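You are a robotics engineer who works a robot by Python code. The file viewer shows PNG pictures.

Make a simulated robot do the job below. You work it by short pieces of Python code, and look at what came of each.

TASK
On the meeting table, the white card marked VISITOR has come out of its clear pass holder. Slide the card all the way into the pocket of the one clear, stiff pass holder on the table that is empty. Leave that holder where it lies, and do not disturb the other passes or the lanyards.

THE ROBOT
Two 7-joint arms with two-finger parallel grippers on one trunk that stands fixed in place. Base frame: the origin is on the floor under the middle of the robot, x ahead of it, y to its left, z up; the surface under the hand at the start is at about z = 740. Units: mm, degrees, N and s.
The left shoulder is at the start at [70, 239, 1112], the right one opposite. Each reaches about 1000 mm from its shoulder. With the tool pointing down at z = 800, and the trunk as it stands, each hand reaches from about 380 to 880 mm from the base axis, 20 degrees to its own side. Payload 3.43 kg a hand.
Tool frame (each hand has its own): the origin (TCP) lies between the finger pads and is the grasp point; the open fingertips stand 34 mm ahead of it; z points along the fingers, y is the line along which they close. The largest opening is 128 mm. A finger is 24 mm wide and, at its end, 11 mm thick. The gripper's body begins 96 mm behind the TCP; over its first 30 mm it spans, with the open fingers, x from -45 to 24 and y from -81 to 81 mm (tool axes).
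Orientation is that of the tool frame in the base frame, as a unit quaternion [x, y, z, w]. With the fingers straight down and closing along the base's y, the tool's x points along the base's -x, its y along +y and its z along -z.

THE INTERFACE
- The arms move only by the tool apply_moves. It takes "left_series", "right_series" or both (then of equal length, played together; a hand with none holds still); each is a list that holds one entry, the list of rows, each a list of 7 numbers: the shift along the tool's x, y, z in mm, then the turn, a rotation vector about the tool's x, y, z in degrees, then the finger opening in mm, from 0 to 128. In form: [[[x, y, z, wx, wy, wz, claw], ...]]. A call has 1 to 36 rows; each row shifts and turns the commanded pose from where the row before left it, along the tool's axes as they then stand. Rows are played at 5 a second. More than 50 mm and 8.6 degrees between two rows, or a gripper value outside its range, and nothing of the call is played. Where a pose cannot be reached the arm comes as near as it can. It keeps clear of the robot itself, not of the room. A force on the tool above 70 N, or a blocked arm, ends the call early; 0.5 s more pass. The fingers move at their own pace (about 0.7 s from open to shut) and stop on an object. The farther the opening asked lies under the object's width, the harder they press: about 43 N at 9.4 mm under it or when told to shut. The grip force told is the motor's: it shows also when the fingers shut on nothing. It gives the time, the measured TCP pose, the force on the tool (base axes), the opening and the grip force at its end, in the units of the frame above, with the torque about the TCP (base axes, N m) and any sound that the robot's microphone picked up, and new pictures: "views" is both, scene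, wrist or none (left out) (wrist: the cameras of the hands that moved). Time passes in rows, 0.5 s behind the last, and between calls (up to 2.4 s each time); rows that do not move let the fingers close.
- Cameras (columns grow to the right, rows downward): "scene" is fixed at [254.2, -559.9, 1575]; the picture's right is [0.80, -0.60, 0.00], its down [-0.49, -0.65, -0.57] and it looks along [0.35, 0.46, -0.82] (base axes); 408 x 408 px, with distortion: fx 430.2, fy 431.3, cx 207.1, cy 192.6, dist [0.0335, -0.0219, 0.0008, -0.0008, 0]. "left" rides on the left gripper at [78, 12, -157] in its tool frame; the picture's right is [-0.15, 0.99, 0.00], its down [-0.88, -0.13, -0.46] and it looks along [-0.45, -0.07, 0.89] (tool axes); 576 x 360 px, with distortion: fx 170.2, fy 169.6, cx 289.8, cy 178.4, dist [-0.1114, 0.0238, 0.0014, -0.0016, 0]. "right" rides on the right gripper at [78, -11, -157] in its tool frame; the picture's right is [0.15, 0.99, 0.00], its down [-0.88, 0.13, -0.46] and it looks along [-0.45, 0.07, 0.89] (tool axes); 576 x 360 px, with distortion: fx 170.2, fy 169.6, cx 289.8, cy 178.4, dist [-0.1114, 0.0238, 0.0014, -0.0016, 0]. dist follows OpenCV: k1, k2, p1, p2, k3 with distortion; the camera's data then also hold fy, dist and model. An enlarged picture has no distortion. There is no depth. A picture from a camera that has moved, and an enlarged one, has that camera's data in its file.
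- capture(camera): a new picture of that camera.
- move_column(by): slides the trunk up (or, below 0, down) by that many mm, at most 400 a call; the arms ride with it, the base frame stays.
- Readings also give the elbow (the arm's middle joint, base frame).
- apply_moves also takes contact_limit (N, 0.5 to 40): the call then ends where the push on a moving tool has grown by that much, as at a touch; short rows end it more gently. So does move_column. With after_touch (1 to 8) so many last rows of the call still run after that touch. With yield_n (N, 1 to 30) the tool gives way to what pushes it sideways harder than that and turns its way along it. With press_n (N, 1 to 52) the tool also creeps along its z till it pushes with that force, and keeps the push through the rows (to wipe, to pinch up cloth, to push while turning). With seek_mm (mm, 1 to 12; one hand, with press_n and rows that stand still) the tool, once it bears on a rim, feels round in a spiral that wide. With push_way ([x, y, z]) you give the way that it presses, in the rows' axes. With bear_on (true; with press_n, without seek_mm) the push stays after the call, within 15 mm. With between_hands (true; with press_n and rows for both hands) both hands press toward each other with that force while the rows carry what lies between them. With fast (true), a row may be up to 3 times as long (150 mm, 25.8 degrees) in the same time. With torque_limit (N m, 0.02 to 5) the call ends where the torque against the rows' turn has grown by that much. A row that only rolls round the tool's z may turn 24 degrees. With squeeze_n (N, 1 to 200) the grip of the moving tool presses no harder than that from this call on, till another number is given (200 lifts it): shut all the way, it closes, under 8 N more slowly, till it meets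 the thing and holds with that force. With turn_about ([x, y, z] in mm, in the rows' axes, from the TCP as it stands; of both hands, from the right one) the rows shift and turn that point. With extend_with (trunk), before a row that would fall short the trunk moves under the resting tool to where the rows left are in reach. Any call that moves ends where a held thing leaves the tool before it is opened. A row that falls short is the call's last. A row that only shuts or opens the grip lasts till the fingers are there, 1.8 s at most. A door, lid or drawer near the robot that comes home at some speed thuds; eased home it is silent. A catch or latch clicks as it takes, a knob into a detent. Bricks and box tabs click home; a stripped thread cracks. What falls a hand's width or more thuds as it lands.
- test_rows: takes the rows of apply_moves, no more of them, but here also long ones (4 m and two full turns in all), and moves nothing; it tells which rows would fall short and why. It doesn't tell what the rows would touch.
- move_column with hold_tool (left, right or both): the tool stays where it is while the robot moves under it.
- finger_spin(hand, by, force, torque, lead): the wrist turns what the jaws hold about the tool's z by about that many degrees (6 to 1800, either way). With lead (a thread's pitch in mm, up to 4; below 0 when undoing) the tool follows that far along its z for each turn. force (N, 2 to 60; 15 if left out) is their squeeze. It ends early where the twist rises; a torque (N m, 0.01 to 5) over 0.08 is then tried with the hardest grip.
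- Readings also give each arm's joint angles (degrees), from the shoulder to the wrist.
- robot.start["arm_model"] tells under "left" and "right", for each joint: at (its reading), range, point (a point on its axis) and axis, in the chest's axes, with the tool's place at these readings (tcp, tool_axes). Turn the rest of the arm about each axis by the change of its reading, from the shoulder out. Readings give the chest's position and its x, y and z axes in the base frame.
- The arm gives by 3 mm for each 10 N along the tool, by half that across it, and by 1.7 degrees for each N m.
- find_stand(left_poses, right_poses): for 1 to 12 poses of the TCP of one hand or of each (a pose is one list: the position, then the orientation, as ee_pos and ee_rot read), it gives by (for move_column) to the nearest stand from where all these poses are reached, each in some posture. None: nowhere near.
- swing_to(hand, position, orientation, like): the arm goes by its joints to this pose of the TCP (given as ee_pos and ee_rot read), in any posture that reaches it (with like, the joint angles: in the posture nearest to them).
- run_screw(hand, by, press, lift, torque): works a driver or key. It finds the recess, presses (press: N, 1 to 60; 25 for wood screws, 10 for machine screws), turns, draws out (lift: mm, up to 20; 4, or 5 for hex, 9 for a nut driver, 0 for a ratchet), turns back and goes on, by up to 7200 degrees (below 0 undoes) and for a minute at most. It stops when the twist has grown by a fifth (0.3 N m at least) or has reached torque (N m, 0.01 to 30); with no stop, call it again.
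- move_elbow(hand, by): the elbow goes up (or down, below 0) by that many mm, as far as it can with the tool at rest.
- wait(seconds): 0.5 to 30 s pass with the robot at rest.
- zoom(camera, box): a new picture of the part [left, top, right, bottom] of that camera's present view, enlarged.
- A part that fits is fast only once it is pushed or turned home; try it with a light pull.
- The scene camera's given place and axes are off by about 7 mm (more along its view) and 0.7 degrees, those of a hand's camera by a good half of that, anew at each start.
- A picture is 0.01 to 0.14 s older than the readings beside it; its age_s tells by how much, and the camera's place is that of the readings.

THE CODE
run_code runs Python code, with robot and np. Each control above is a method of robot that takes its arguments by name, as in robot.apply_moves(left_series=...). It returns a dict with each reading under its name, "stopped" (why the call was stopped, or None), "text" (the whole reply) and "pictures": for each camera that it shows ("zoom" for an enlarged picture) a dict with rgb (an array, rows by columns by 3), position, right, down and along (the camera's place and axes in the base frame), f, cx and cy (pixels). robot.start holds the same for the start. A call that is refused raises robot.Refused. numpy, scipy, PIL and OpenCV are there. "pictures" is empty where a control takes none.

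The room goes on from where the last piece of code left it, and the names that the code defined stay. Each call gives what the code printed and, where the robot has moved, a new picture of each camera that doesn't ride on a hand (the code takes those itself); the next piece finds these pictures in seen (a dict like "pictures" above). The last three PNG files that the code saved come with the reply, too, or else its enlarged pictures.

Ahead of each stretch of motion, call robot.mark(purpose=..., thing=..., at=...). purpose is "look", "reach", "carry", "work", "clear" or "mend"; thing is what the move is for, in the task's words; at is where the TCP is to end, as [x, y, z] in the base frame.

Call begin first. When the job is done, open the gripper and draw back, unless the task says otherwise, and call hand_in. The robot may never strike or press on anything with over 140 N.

Request:
begin()

```text
The code runs in /workdir/runs/start0.
time_s: 0.0
left_ee_pos: [600.8, 44.0, 998.4]
left_ee_rot: [-0.001, 1.0, 0.0, -0.001]
left_ft_force: [0.3, 0.0, -0.6]
left_ft_torque: [0.03, 0.0, 0.0]
left_gripper_width: 128.1
left_gripper_force: 0.1
left_joint angles: [95.7, 19.8, -79.0, 93.9, -83.8, 102.4, -104.7]
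left_elbow: [482.0, 354.6, 1161.7]
right_ee_pos: [546.3, -503.8, 1032.7]
right_ee_rot: [0.001, 1.0, 0.001, -0.002]
right_ft_force: [-0.9, -0.9, 0.3]
right_ft_torque: [0.01, 0.04, -0.01]
right_gripper_width: 127.9
right_gripper_force: 0.0
right_joint angles: [90.0, 67.3, -64.4, 96.4, -87.1, 115.3, -150.3]
right_elbow: [260.8, -621.2, 1126.6]
trunk travel left (down, up): [-592.0, 348.0]
chest position: [5.3, -2.1, 1111.9]
chest axes: [[1.0, 0.0002, -0.0041], [-0.0002, 1.0, 0.0016], [0.0041, -0.0016, 1.0]]
at 0 s; pictures: scene
```

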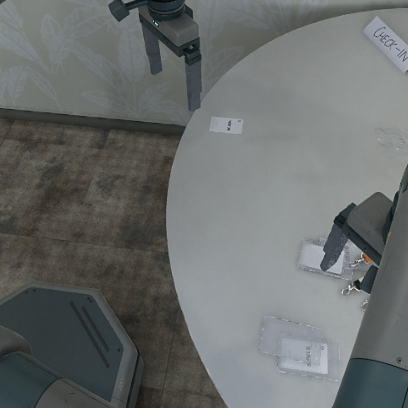

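```python
from PIL import Image
import json
print(robot.start.keys())
print(robot.start['arm_model'])
def sv(p,name,scale=1):
    im=Image.fromarray(np.asarray(p['rgb']).astype('uint8'))
    if scale!=1: im=im.resize((int(im.width*scale),int(im.height*scale)),Image.LANCZOS)
    im.save(name)
r=robot.capture(camera='scene'); S0=r['pictures']['scene']; sv(S0,'s.png',2.5)
r=robot.capture(camera='left'); L0=r['pictures']['left']; sv(L0,'l.png',2)
r=robot.capture(camera='right'); R0=r['pictures']['right']; sv(R0,'r.png',2)
for p in (S0,L0,R0): print({k:v for k,v in p.items() if k!='rgb'})
```

```text
dict_keys(['stopped', 'text', 'time_s', 'left_ee_pos', 'left_ee_rot', 'left_ft_force', 'left_ft_torque', 'left_gripper_width', 'left_gripper_force', 'left_joint angles', 'left_elbow', 'right_ee_pos', 'right_ee_rot', 'right_ft_force', 'right_ft_torque', 'right_gripper_width', 'right_gripper_force', 'right_joint angles', 'right_elbow', 'trunk travel left (down, up)', 'chest position', 'chest axes', 'pictures', 'arm_model'])
{'left': {'at': [95.71, 19.77, -78.96, 93.85, -83.78, 102.44, -104.72], 'range': [[-66.0, 170.0], [-23.0, 147.0], [-147.0, 147.0], [2.0, 144.0], [-164.0, 164.0], [-115.0, 115.0], [-172.0, 172.0]], 'point': [[65.4, 165.1, 0.4], [65.4, 241.2, 0.3], [185.7, 284.7, 12.7], [476.5, 356.0, 49.2], [534.3, 263.4, 76.5], [590.7, 47.3, 126.7], [591.1, 47.2, 71.7]], 'axis': [[0.0, -1.0, 0.0016], [-0.1037, 0.0016, 0.9946], [-0.936, -0.3384, -0.097], [0.1662, -0.1818, -0.9692], [-0.2468, 0.9439, -0.2194], [0.9671, 0.2543, 0.0063], [-0.0071, 0.0023, 1.0]], 'slides': [False, False, False, False, False, False, False], 'tcp': [592.4, 46.8, -109.3], 'tool_axes': [[-1.0, -0.0003, -0.0071], [-0.0003, 1.0, -0.0023], [0.0071, -0.0023, -1.0]]}, 'right': {'at': [90.02, 67.33, -64.45, 96.39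, -87.07, 115.27, -150.29], 'range': [[-66.0, 170.0], [-23.0, 147.0], [-147.0, 147.0], [2.0, 144.0], [-164.0, 164.0], [-115.0, 115.0], [-172.0, 172.0]], 'point': [[65.4, -161.5, 0.9], [65.4, -237.7, 1.0], [114.9, -356.3, 1.4], [257.6, -621.6, 16.6], [357.4, -601.9, 64.7], [536.5, -499.2, 163.5], [536.9, -499.3, 108.5]], 'axis': [[0.0, -1.0, 0.0016], [0.0045, -0.0016, -1.0], [0.3854, -0.9228, 0.0032], [-0.4021, -0.1648, 0.9006], [0.7825, 0.4488, 0.4315], [-0.4952, 0.8687, -0.0055], [0.0072, -0.0022, -1.0]], 'slides': [False, False, False, False, False, False, False], 'tcp': [538.2, -499.7, -72.5], 'tool_axes': [[-1.0, 0.0004, -0.0072], [0.0004, 1.0, -0.0022], [0.0072, -0.0022, -1.0]]}}
{'position': array([ 254.2, -559.9, 1575. ]), 'right': array([ 0.7988, -0.6016,  0.    ]), 'down': array([-0.4924, -0.6539, -0.5745]), 'along': array([ 0.3456,  0.4589, -0.8185]), 'f': 430.2, 'cx': 207.1, 'cy': 192.6, 'fy': 431.3, 'dist': array([ 0.0335, -0.0219,  0.0008, -0.0008,  0.    ]), 'model': 'radial', 'age_s': 0.092}
{'position': array([ 523. ,   55.2, 1154.8]), 'right': array([0.1459, 0.9893, 0.0011]), 'down': array([ 0.8814, -0.1305,  0.454 ]), 'along': array([ 0.4492, -0.0653, -0.891 ]), 'f': 170.2, 'cx': 289.8, 'cy': 178.4, 'fy': 169.6, 'dist': array([-0.1114,  0.0238,  0.0014, -0.0016,  0.    ]), 'model': 'radial', 'age_s': 0.037}
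{'position': array([ 470.1, -515.3, 1189.2]), 'right': array([-0.1468,  0.9892,  0.0012]), 'down': array([0.8801, 0.1301, 0.4566]), 'along': array([ 0.4515,  0.0681, -0.8896]), 'f': 170.2, 'cx': 289.8, 'cy': 178.4, 'fy': 169.6, 'dist': array([-0.1114,  0.0238,  0.0014, -0.0016,  0.    ]), 'model': 'radial', 'age_s': 0.046}
at 0 s; pictures: s.png, l.png, r.png
```

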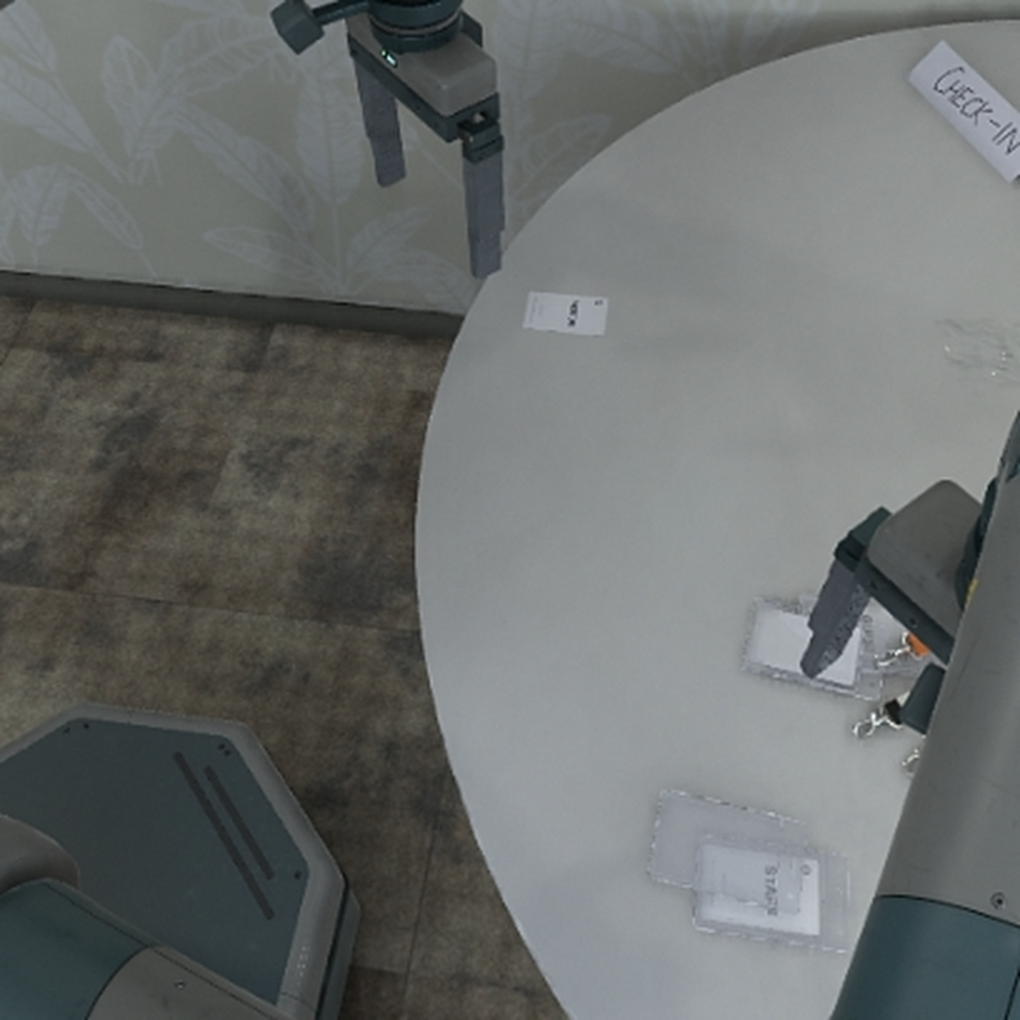

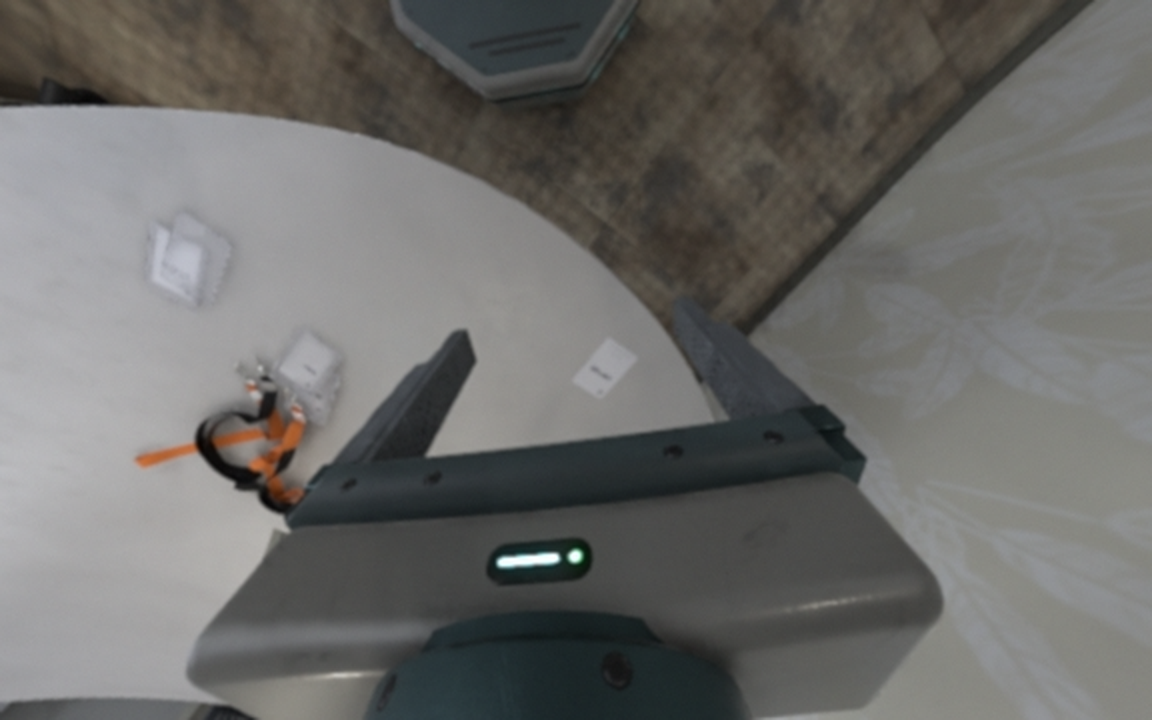

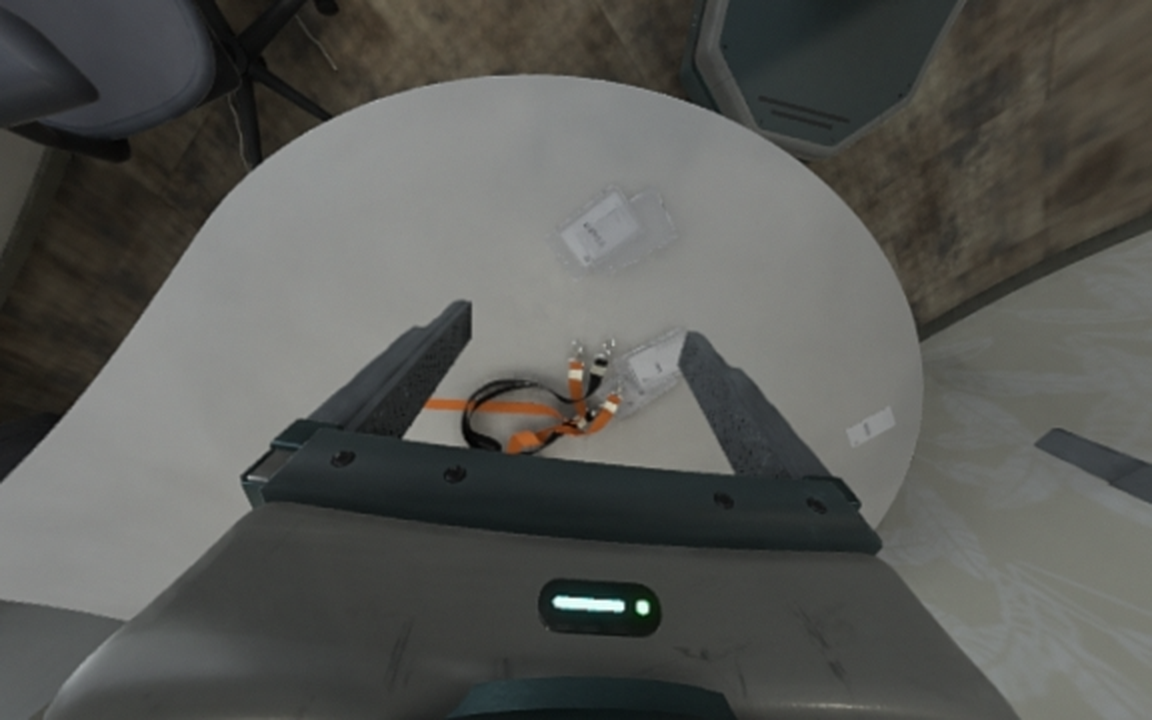

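```python
def zm(cam,box,name,scale=2):
    r=robot.zoom(camera=cam,box=box); p=r['pictures']['zoom']; sv(p,name,scale); return p
Z1=zm('scene',[195,95,263,163],'z1.png')
Z2=zm('scene',[340,105,408,173],'z2.png')
Z3=zm('scene',[250,295,350,395],'z3.png')
for p in (Z1,Z2,Z3): print(p['rgb'].shape,{k:v for k,v in p.items() if k!='rgb'})
```

```text
(408, 408, 3) {'position': array([ 254.2, -559.9, 1575. ]), 'right': array([ 0.7988, -0.6016,  0.    ]), 'down': array([-0.4924, -0.6539, -0.5745]), 'along': array([ 0.3456,  0.4589, -0.8185]), 'f': 2583.7, 'cx': 72.4, 'cy': 584.5, 'age_s': 0.092}
(408, 408, 3) {'position': array([ 254.2, -559.9, 1575. ]), 'right': array([ 0.7988, -0.6016,  0.    ]), 'down': array([-0.4924, -0.6539, -0.5745]), 'along': array([ 0.3456,  0.4589, -0.8185]), 'f': 2596.5, 'cx': -799.1, 'cy': 525.8, 'age_s': 0.092}
(408, 408, 3) {'position': array([ 254.2, -559.9, 1575. ]), 'right': array([ 0.7988, -0.6016,  0.    ]), 'down': array([-0.4924, -0.6539, -0.5745]), 'along': array([ 0.3456,  0.4589, -0.8185]), 'f': 1763.1, 'cx': -175.1, 'cy': -414.8, 'age_s': 0.092}
at 0 s; pictures: z1.png, z2.png, z3.png
```

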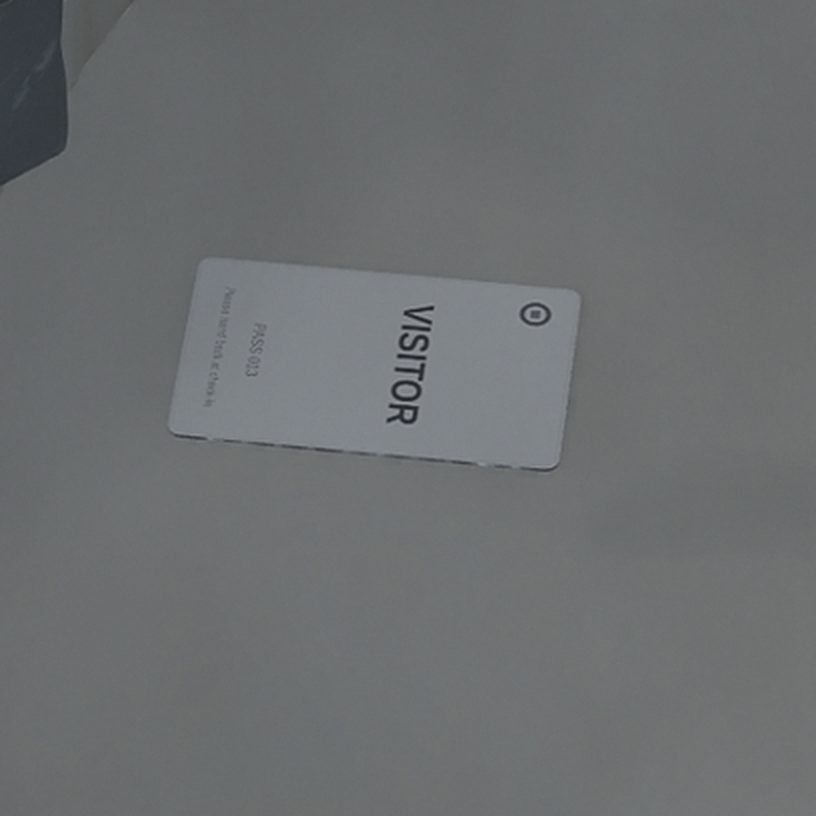

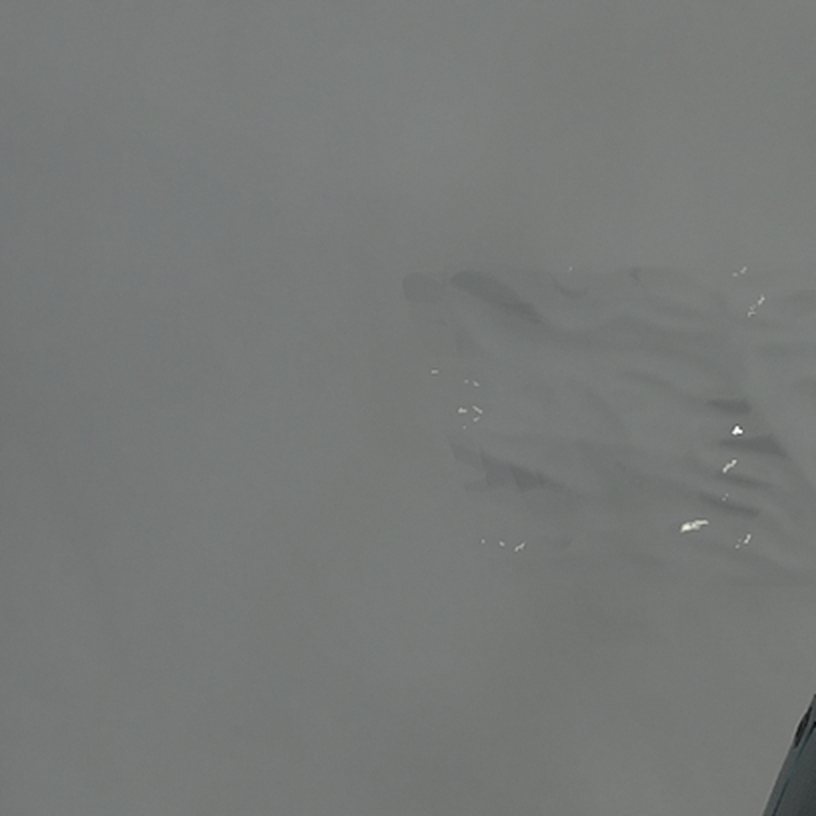

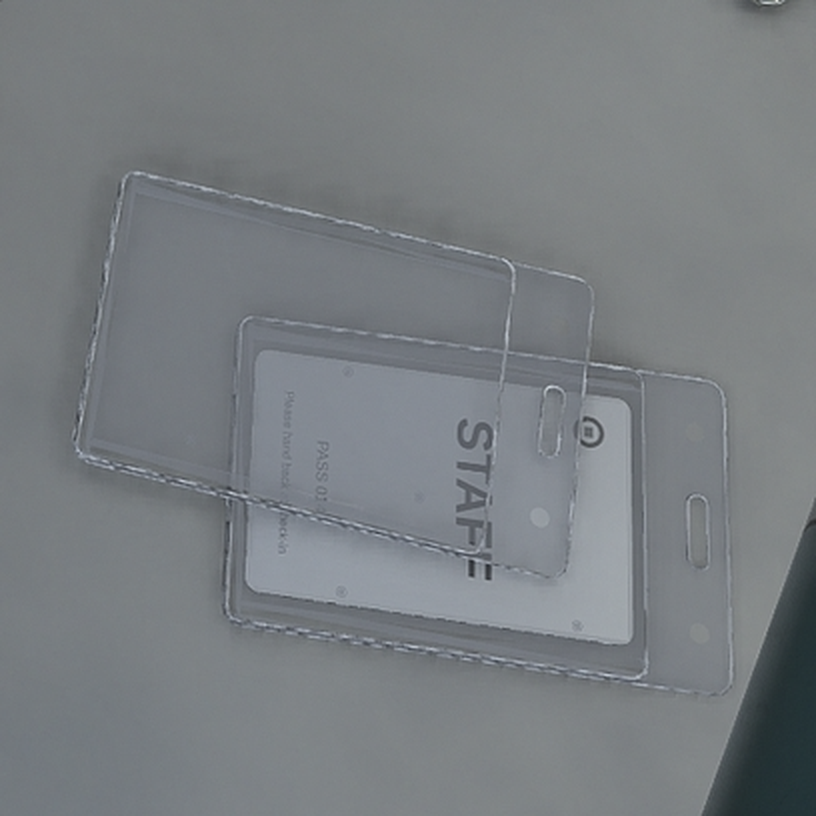

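```python
Z4=zm('scene',[290,225,380,315],'z1.png',2.5)
Z5=zm('scene',[254,306,322,374],'z2.png',2.5)
Z6=zm('scene',[280,314,348,382],'z3.png',2.5)
```

```text
at 0 s; pictures: z1.png, z2.png, z3.png
```

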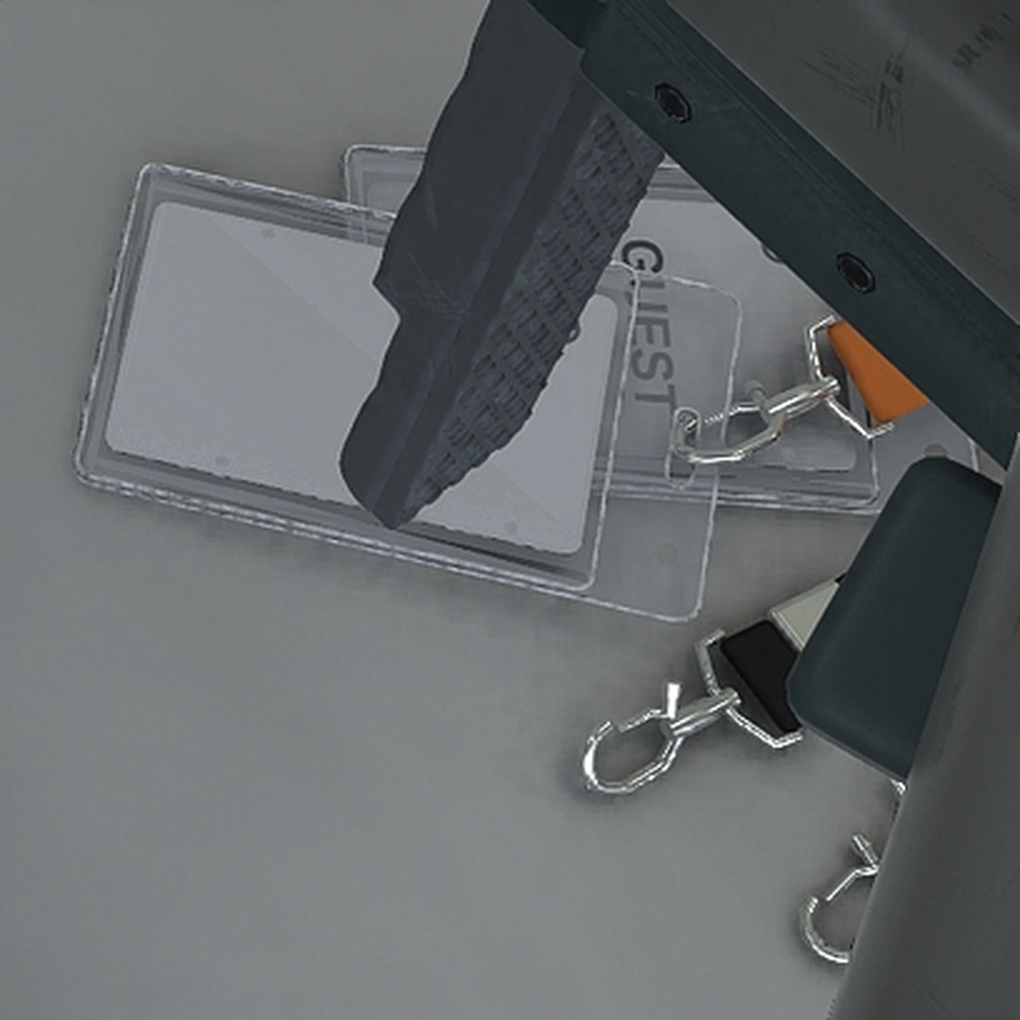

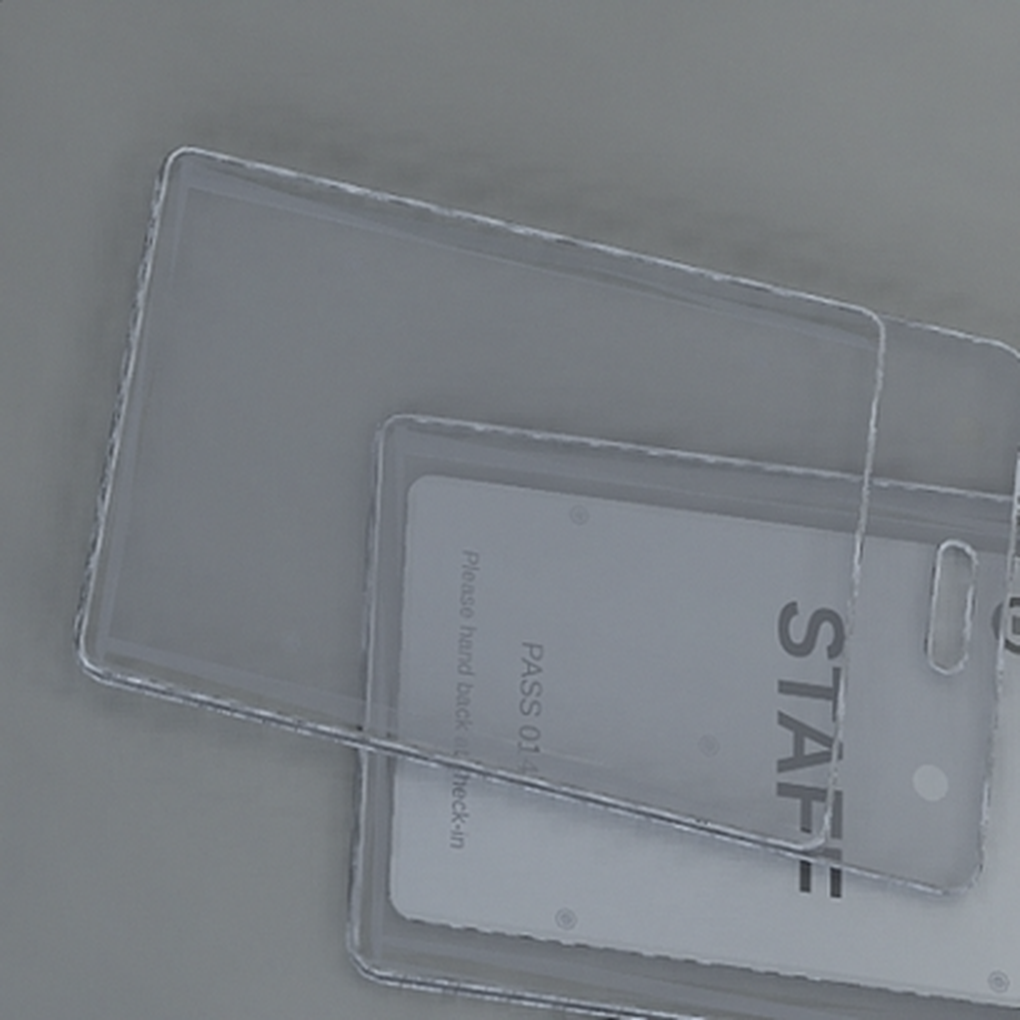

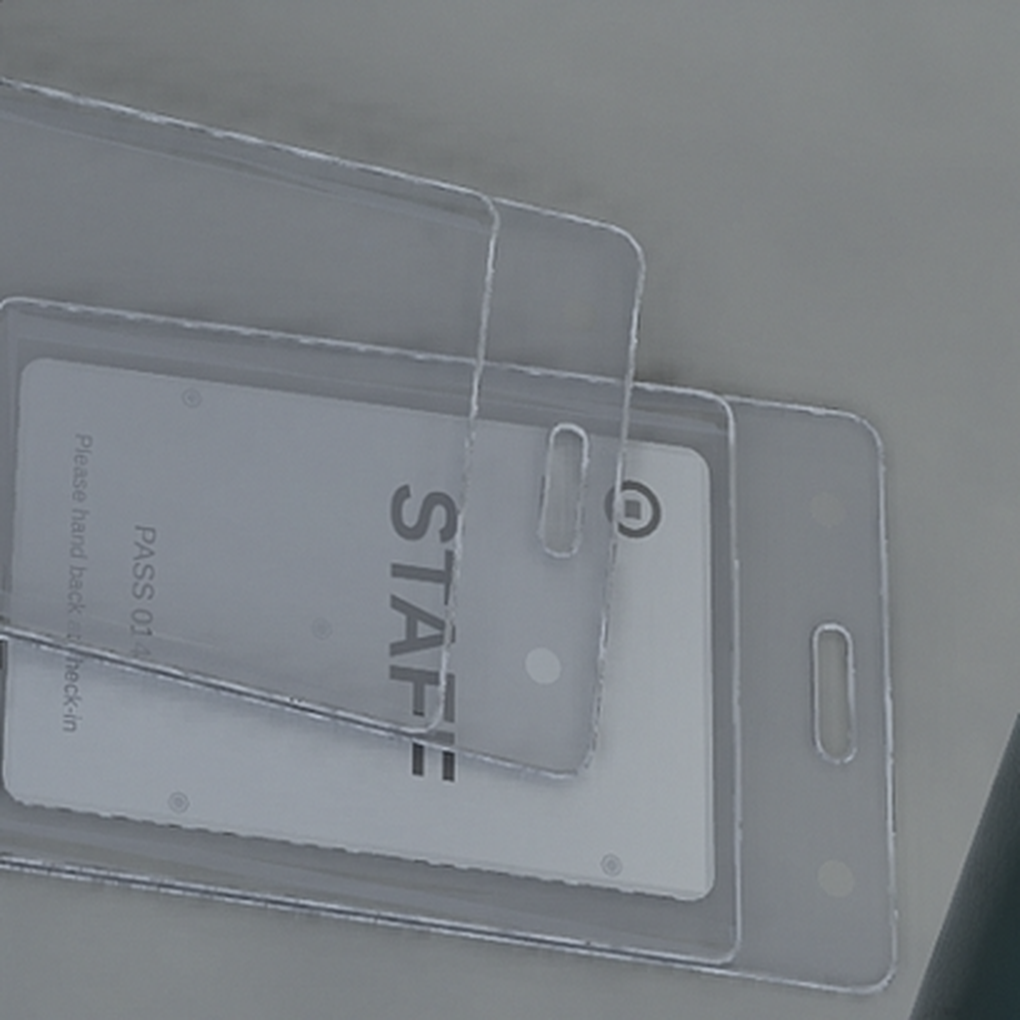

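```python
ZR1=zm('right',[260,85,356,145],'z1.png',2.5)
ZL1=zm('left',[254,154,350,214],'z2.png',2.5)
ZL2=zm('left',[46,100,142,160],'z3.png',2.5)
for p in (ZR1,ZL1,ZL2): print(p['rgb'].shape,{k:v for k,v in p.items() if k!='rgb'})
```

```text
(358, 576, 3) {'position': array([ 470.1, -515.3, 1189.2]), 'right': array([-0.1468,  0.9892,  0.0012]), 'down': array([0.8801, 0.1301, 0.4566]), 'along': array([ 0.4515,  0.0681, -0.8896]), 'f': 931.8, 'cx': 180.7, 'cy': 542.9, 'age_s': 0.046}
(358, 576, 3) {'position': array([ 523. ,   55.2, 1154.8]), 'right': array([0.1459, 0.9893, 0.0011]), 'down': array([ 0.8814, -0.1305,  0.454 ]), 'along': array([ 0.4492, -0.0653, -0.891 ]), 'f': 993.1, 'cx': 214.1, 'cy': 145.7, 'age_s': 0.037}
(358, 576, 3) {'position': array([ 523. ,   55.2, 1154.8]), 'right': array([0.1459, 0.9893, 0.0011]), 'down': array([ 0.8814, -0.1305,  0.454 ]), 'along': array([ 0.4492, -0.0653, -0.891 ]), 'f': 837.4, 'cx': 1363.4, 'cy': 451.5, 'age_s': 0.037}
at 0 s; pictures: z1.png, z2.png, z3.png
```

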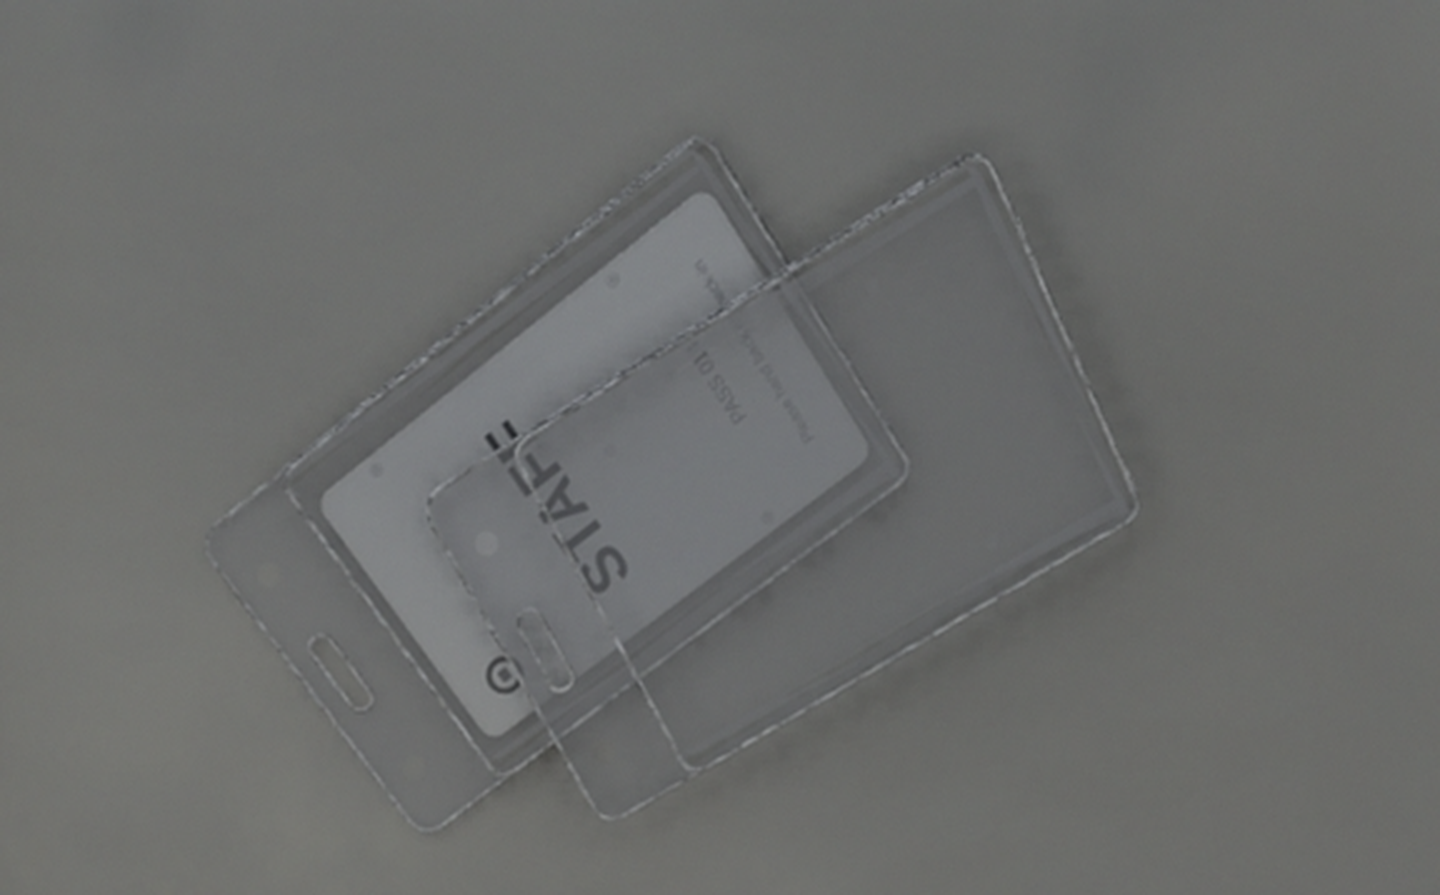

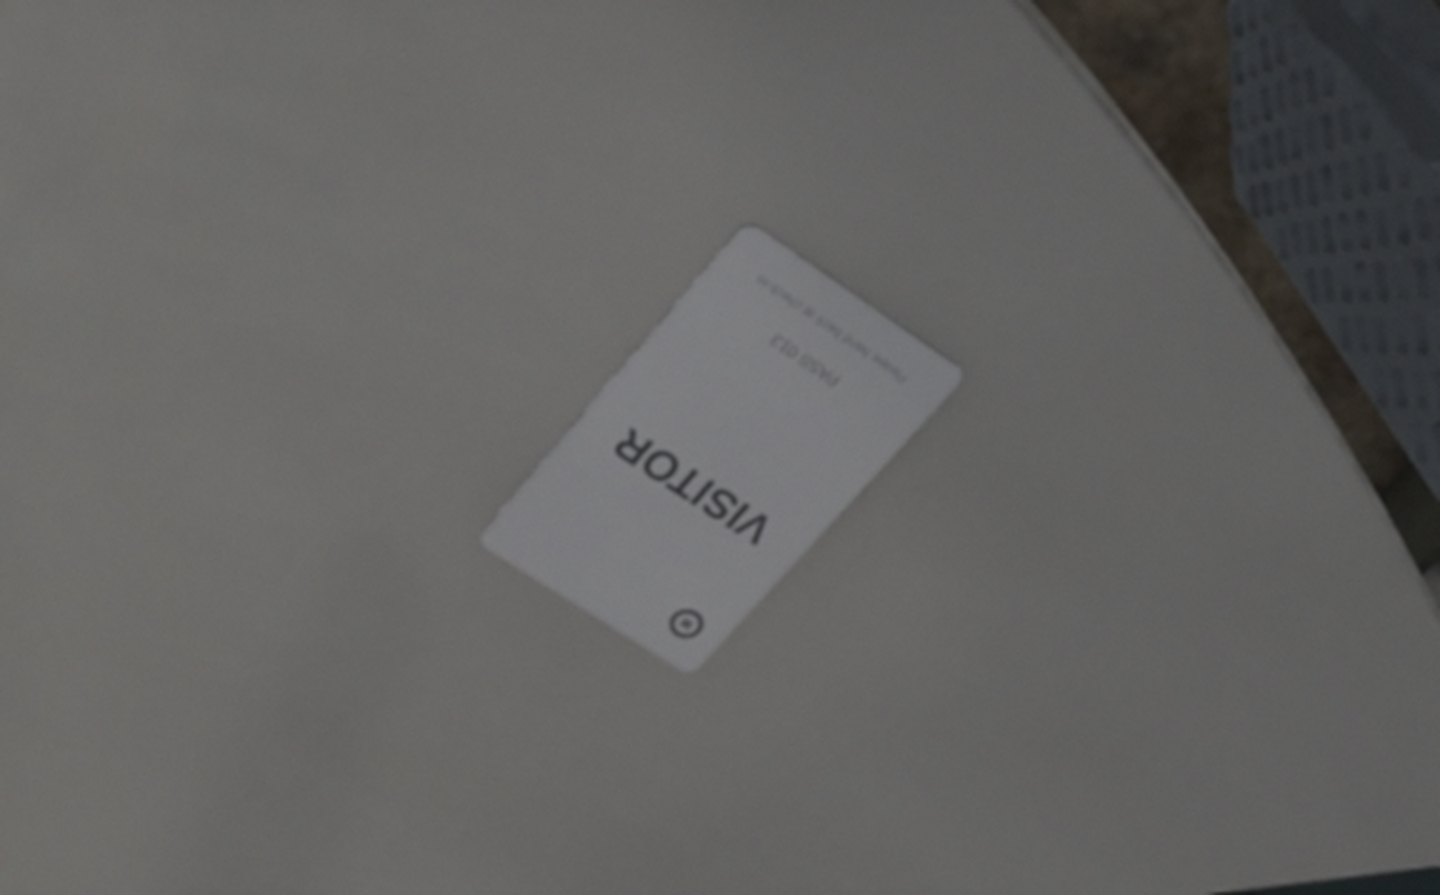

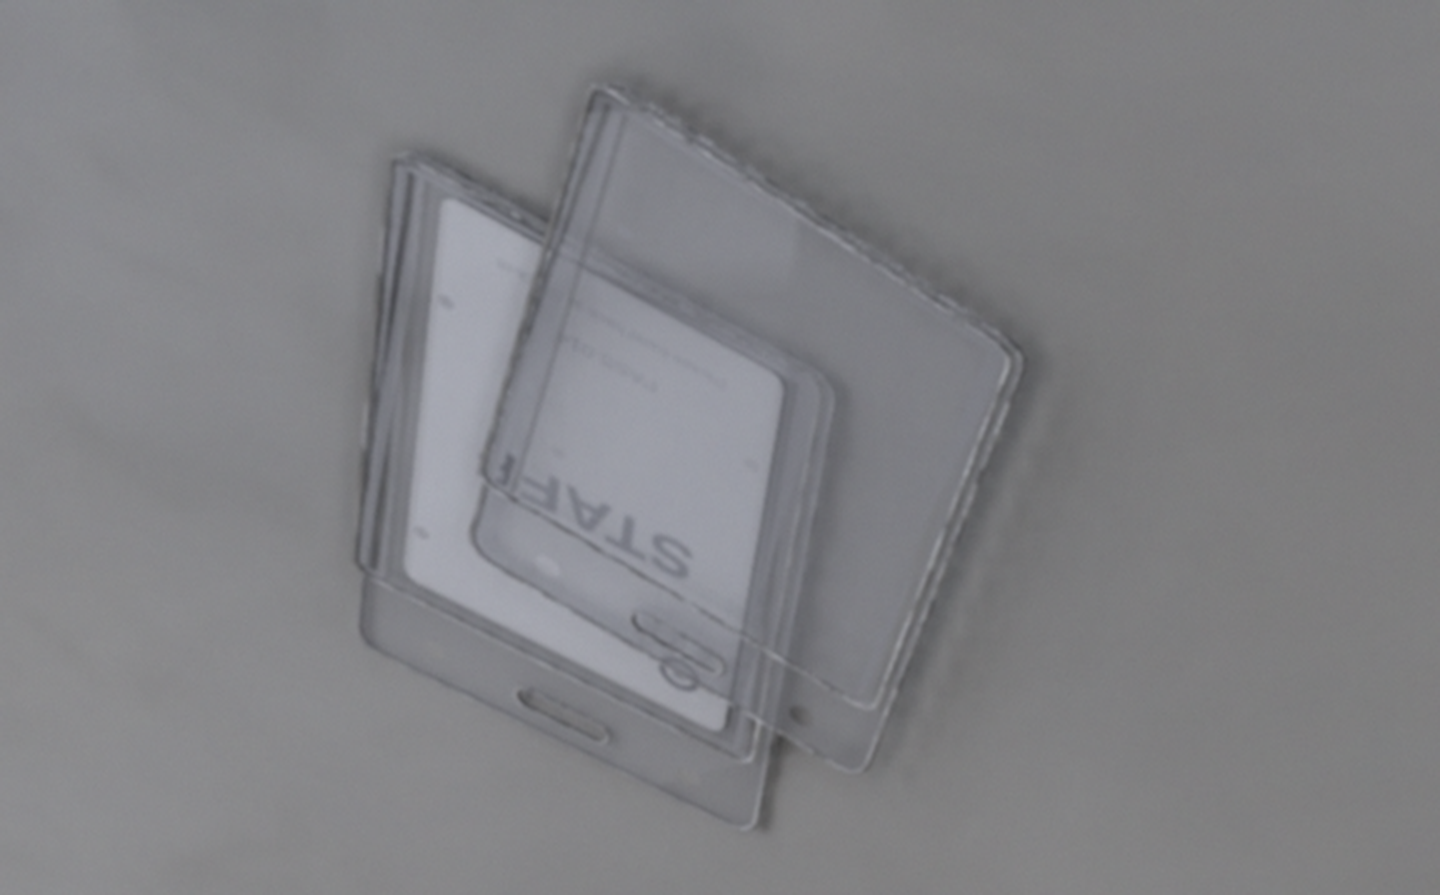

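```python
import cv2
np.set_printoptions(precision=2,suppress=True)
def ray(p,u,v,s=1):
    u=(u+0.5)/s-0.5; v=(v+0.5)/s-0.5
    if 'dist' in p and p['dist'] is not None:
        K=np.array([[p['f'],0,p['cx']],[0,p['fy'],p['cy']],[0,0,1]])
        x,y=cv2.undistortPointsIter(np.array([[[u,v]]],float),K,np.array(p['dist']),None,None,(3,100,1e-9))[0,0]
    else:
        x=(u-p['cx'])/p['f']; y=(v-p['cy'])/p.get('fy',p['f'])
    d=p['right']*x+p['down']*y+p['along']
    return np.array(p['position'],float),d/np.linalg.norm(d)
def onz(p,u,v,z,s=1):
    o,d=ray(p,u,v,s); return o+d*(z-o[2])/d[2]
def tri(rays):
    A=np.zeros((3,3));b=np.zeros(3)
    for o,d in rays:
        M=np.eye(3)-np.outer(d,d);A+=M;b+=M@o
    x=np.linalg.solve(A,b)
    return x,[round(np.linalg.norm(np.cross(x-o,d)),1) for o,d in rays]
def proj(p,X,s=1):
    d=np.array(X,float)-p['position']; x=d@p['right']/(d@p['along']); y=d@p['down']/(d@p['along'])
    if 'dist' in p:
        k1,k2,p1,p2,k3=p['dist']; r2=x*x+y*y; g=1+k1*r2+k2*r2*r2
        x,y=x*g+2*p1*x*y+p2*(r2+2*x*x),y*g+p1*(r2+2*y*y)+2*p2*x*y
    return np.array([(x*p['f']+p['cx']+.5)*s-.5,(y*p.get('fy',p['f'])+p['cy']+.5)*s-.5])
# card corners: bottom-left, top-left, top-right, bottom-right
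cs=[(201,256),(583,290),(558,471),(166,432)]
cl=[(968,373),(693,677),(477,542),(747,219)]
for a,b in zip(cs,cl):
    print(onz(Z1,*a,741,2),onz(ZL1,*b,741,2.5),tri([ray(Z1,*a,2),ray(ZL1,*b,2.5)]))
print('holder')
hs=[(125,170),(597,280),(567,580),(72,459),(516,261),(485,555),(540,517),(551,421)]
hr=[(1142,517),(603,826),(422,495),(984,148),(688,775),(510,443),(486,543),(545,650)]
hl=[(1027,348),(864,779),(467,552),(595,78),(877,714),(478,475),(547,565),(678,643)]
for a,b,c in zip(hs,hr,hl):
    print(onz(Z3,*a,745,2),onz(ZR1,*b,745,2.5),onz(ZL2,*c,745,2.5),tri([ray(Z3,*a,2),ray(ZR1,*b,2.5),ray(ZL2,*c,2.5)]))
print('staff card')
for a,b,c in zip([(256,349),(632,399),(634,646),(244,591)],[(874,455),(490,743),(316,497),(706,186)],[(786,375),(725,736),(402,579),(441,193)]):
    print(onz(Z3,*a,742,2),onz(ZR1,*b,742,2.5),onz(ZL2,*c,742,2.5),tri([ray(Z3,*a,2),ray(ZR1,*b,2.5),ray(ZL2,*c,2.5)]))
print('edge')
for a in [(566,1019),(500,900),(445,750),(417,600),(420,460),(445,360),(485,280),(550,195),(700,90),(850,38),(1000,20)]:
    print(onz(S0,*a,740,2.5))
for a in [(1015,0),(1200,240),(1380,500),(1440,615)]: print(onz(ZL1,*a,740,2.5))
```

```text
[767.51 100.86 741.  ] [745.14 104.71 741.  ] (array([761.29, 105.3 , 732.06]), [np.float64(10.1), np.float64(10.1)])
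[829.4   40.95 741.  ] [805.45  45.7  741.  ] (array([825.24,  45.23, 729.58]), [np.float64(9.9), np.float64(9.9)])
[790.01   2.12 741.  ] [768.09   7.92 741.  ] (array([784.8 ,   5.75, 731.49]), [np.float64(9.5), np.float64(9.5)])
[728.75  62.7  741.  ] [707.79  67.13 741.  ] (array([721.17,  65.91, 734.81]), [np.float64(9.8), np.float64(9.8)])
holder
[ 519.47 -396.96  745.  ] [ 508.16 -383.01  745.  ] [ 505.3  -385.71  745.  ] (array([ 510.64, -389.38,  746.32]), [np.float64(11.4), np.float64(6.3), np.float64(6.4)])
[ 590.77 -483.72  745.  ] [ 577.83 -469.58  745.  ] [ 575.58 -472.2   745.  ] (array([ 580.98, -476.09,  745.68]), [np.float64(11.9), np.float64(7.2), np.float64(5.9)])
[ 536.52 -527.27  745.  ] [ 523.54 -512.38  745.  ] [ 523.41 -516.42  745.  ] (array([ 527.42, -519.2 ,  745.97]), [np.float64(11.7), np.float64(7.9), np.float64(4.7)])
[ 465.06 -440.38  745.  ] [ 454.67 -426.1   745.  ] [ 453.65 -431.09  745.  ] (array([ 457.62, -432.74,  747.23]), [np.float64(10.5), np.float64(6.7), np.float64(4.8)])
[ 578.74 -469.03  745.  ] [ 565.86 -455.32  745.  ] [ 563.79 -460.38  745.  ] (array([ 568.63, -461.83,  747.56]), [np.float64(11.5), np.float64(7.0), np.float64(5.7)])
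[ 525.63 -512.34  745.  ] [ 512.56 -498.09  745.  ] [ 510.86 -503.24  745.  ] (array([ 515.76, -504.54,  747.47]), [np.float64(11.8), np.float64(7.2), np.float64(5.6)])
[ 541.45 -513.92  745.  ] [ 529.99 -499.72  745.  ] [ 527.87 -503.1   745.  ] (array([ 532.72, -506.18,  745.87]), [np.float64(11.2), np.float64(7.0), np.float64(5.5)])
[ 558.76 -500.29  745.  ] [ 547.07 -486.    745.  ] [ 545.19 -489.17  745.  ] (array([ 549.97, -492.55,  745.71]), [np.float64(11.3), np.float64(7.2), np.float64(5.4)])
staff card
[ 516.6  -446.88  742.  ] [ 505.23 -432.83  742.  ] [ 502.96 -436.53  742.  ] (array([ 507.87, -439.26,  743.69]), [np.float64(11.3), np.float64(6.7), np.float64(5.8)])
[ 578.45 -507.83  742.  ] [ 566.07 -493.31  742.  ] [ 563.72 -497.55  742.  ] (array([ 568.83, -500.05,  743.46]), [np.float64(11.7), np.float64(7.3), np.float64(5.7)])
[ 539.35 -546.11  742.  ] [ 527.06 -531.33  742.  ] [ 526.2  -537.13  742.  ] (array([ 530.32, -538.13,  743.91]), [np.float64(11.3), np.float64(7.7), np.float64(4.6)])
[ 477.78 -485.11  742.  ] [ 467.2  -471.23  742.  ] [ 465.75 -475.88  742.  ] (array([ 469.98, -477.52,  743.93]), [np.float64(10.6), np.float64(6.7), np.float64(4.9)])
edge
[ 358.45 -476.95  740.  ]
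[ 368.45 -385.53  740.  ]
[ 401.31 -266.18  740.  ]
[ 459.45 -138.89  740.  ]
[546.77 -13.9  740.  ]
[638.63  76.38 740.  ]
[739.41 145.11 740.  ]
[881.32 211.76 740.  ]
[1155.16  253.85  740.  ]
[1388.62  216.76  740.  ]
[1578.07  123.52  740.  ]
[673.65 117.91 740.  ]
[724.53 148.67 740.  ]
[784.89 181.62 740.  ]
[813.19 193.54 740.  ]
at 0 s; pictures: none, as the robot has not moved
```

```python
def enh(p,name,scale=2.5,lo=0.5,hi=99.5):
    a=p['rgb'].astype(float); l,h=np.percentile(a,[lo,hi]); a=np.clip((a-l)/(h-l),0,1)*255
    sv({'rgb':a},name,scale)
F1=zm('scene',[140,50,208,118],'z1.png',2.5); enh(F1,'z1.png')
F2=zm('right',[180,135,276,195],'z2.png',2.5); enh(F2,'z2.png')
F3=zm('right',[310,150,406,210],'z3.png',2.5); enh(F3,'z3.png')
```

```text
at 0 s; pictures: z1.png, z2.png, z3.png
```

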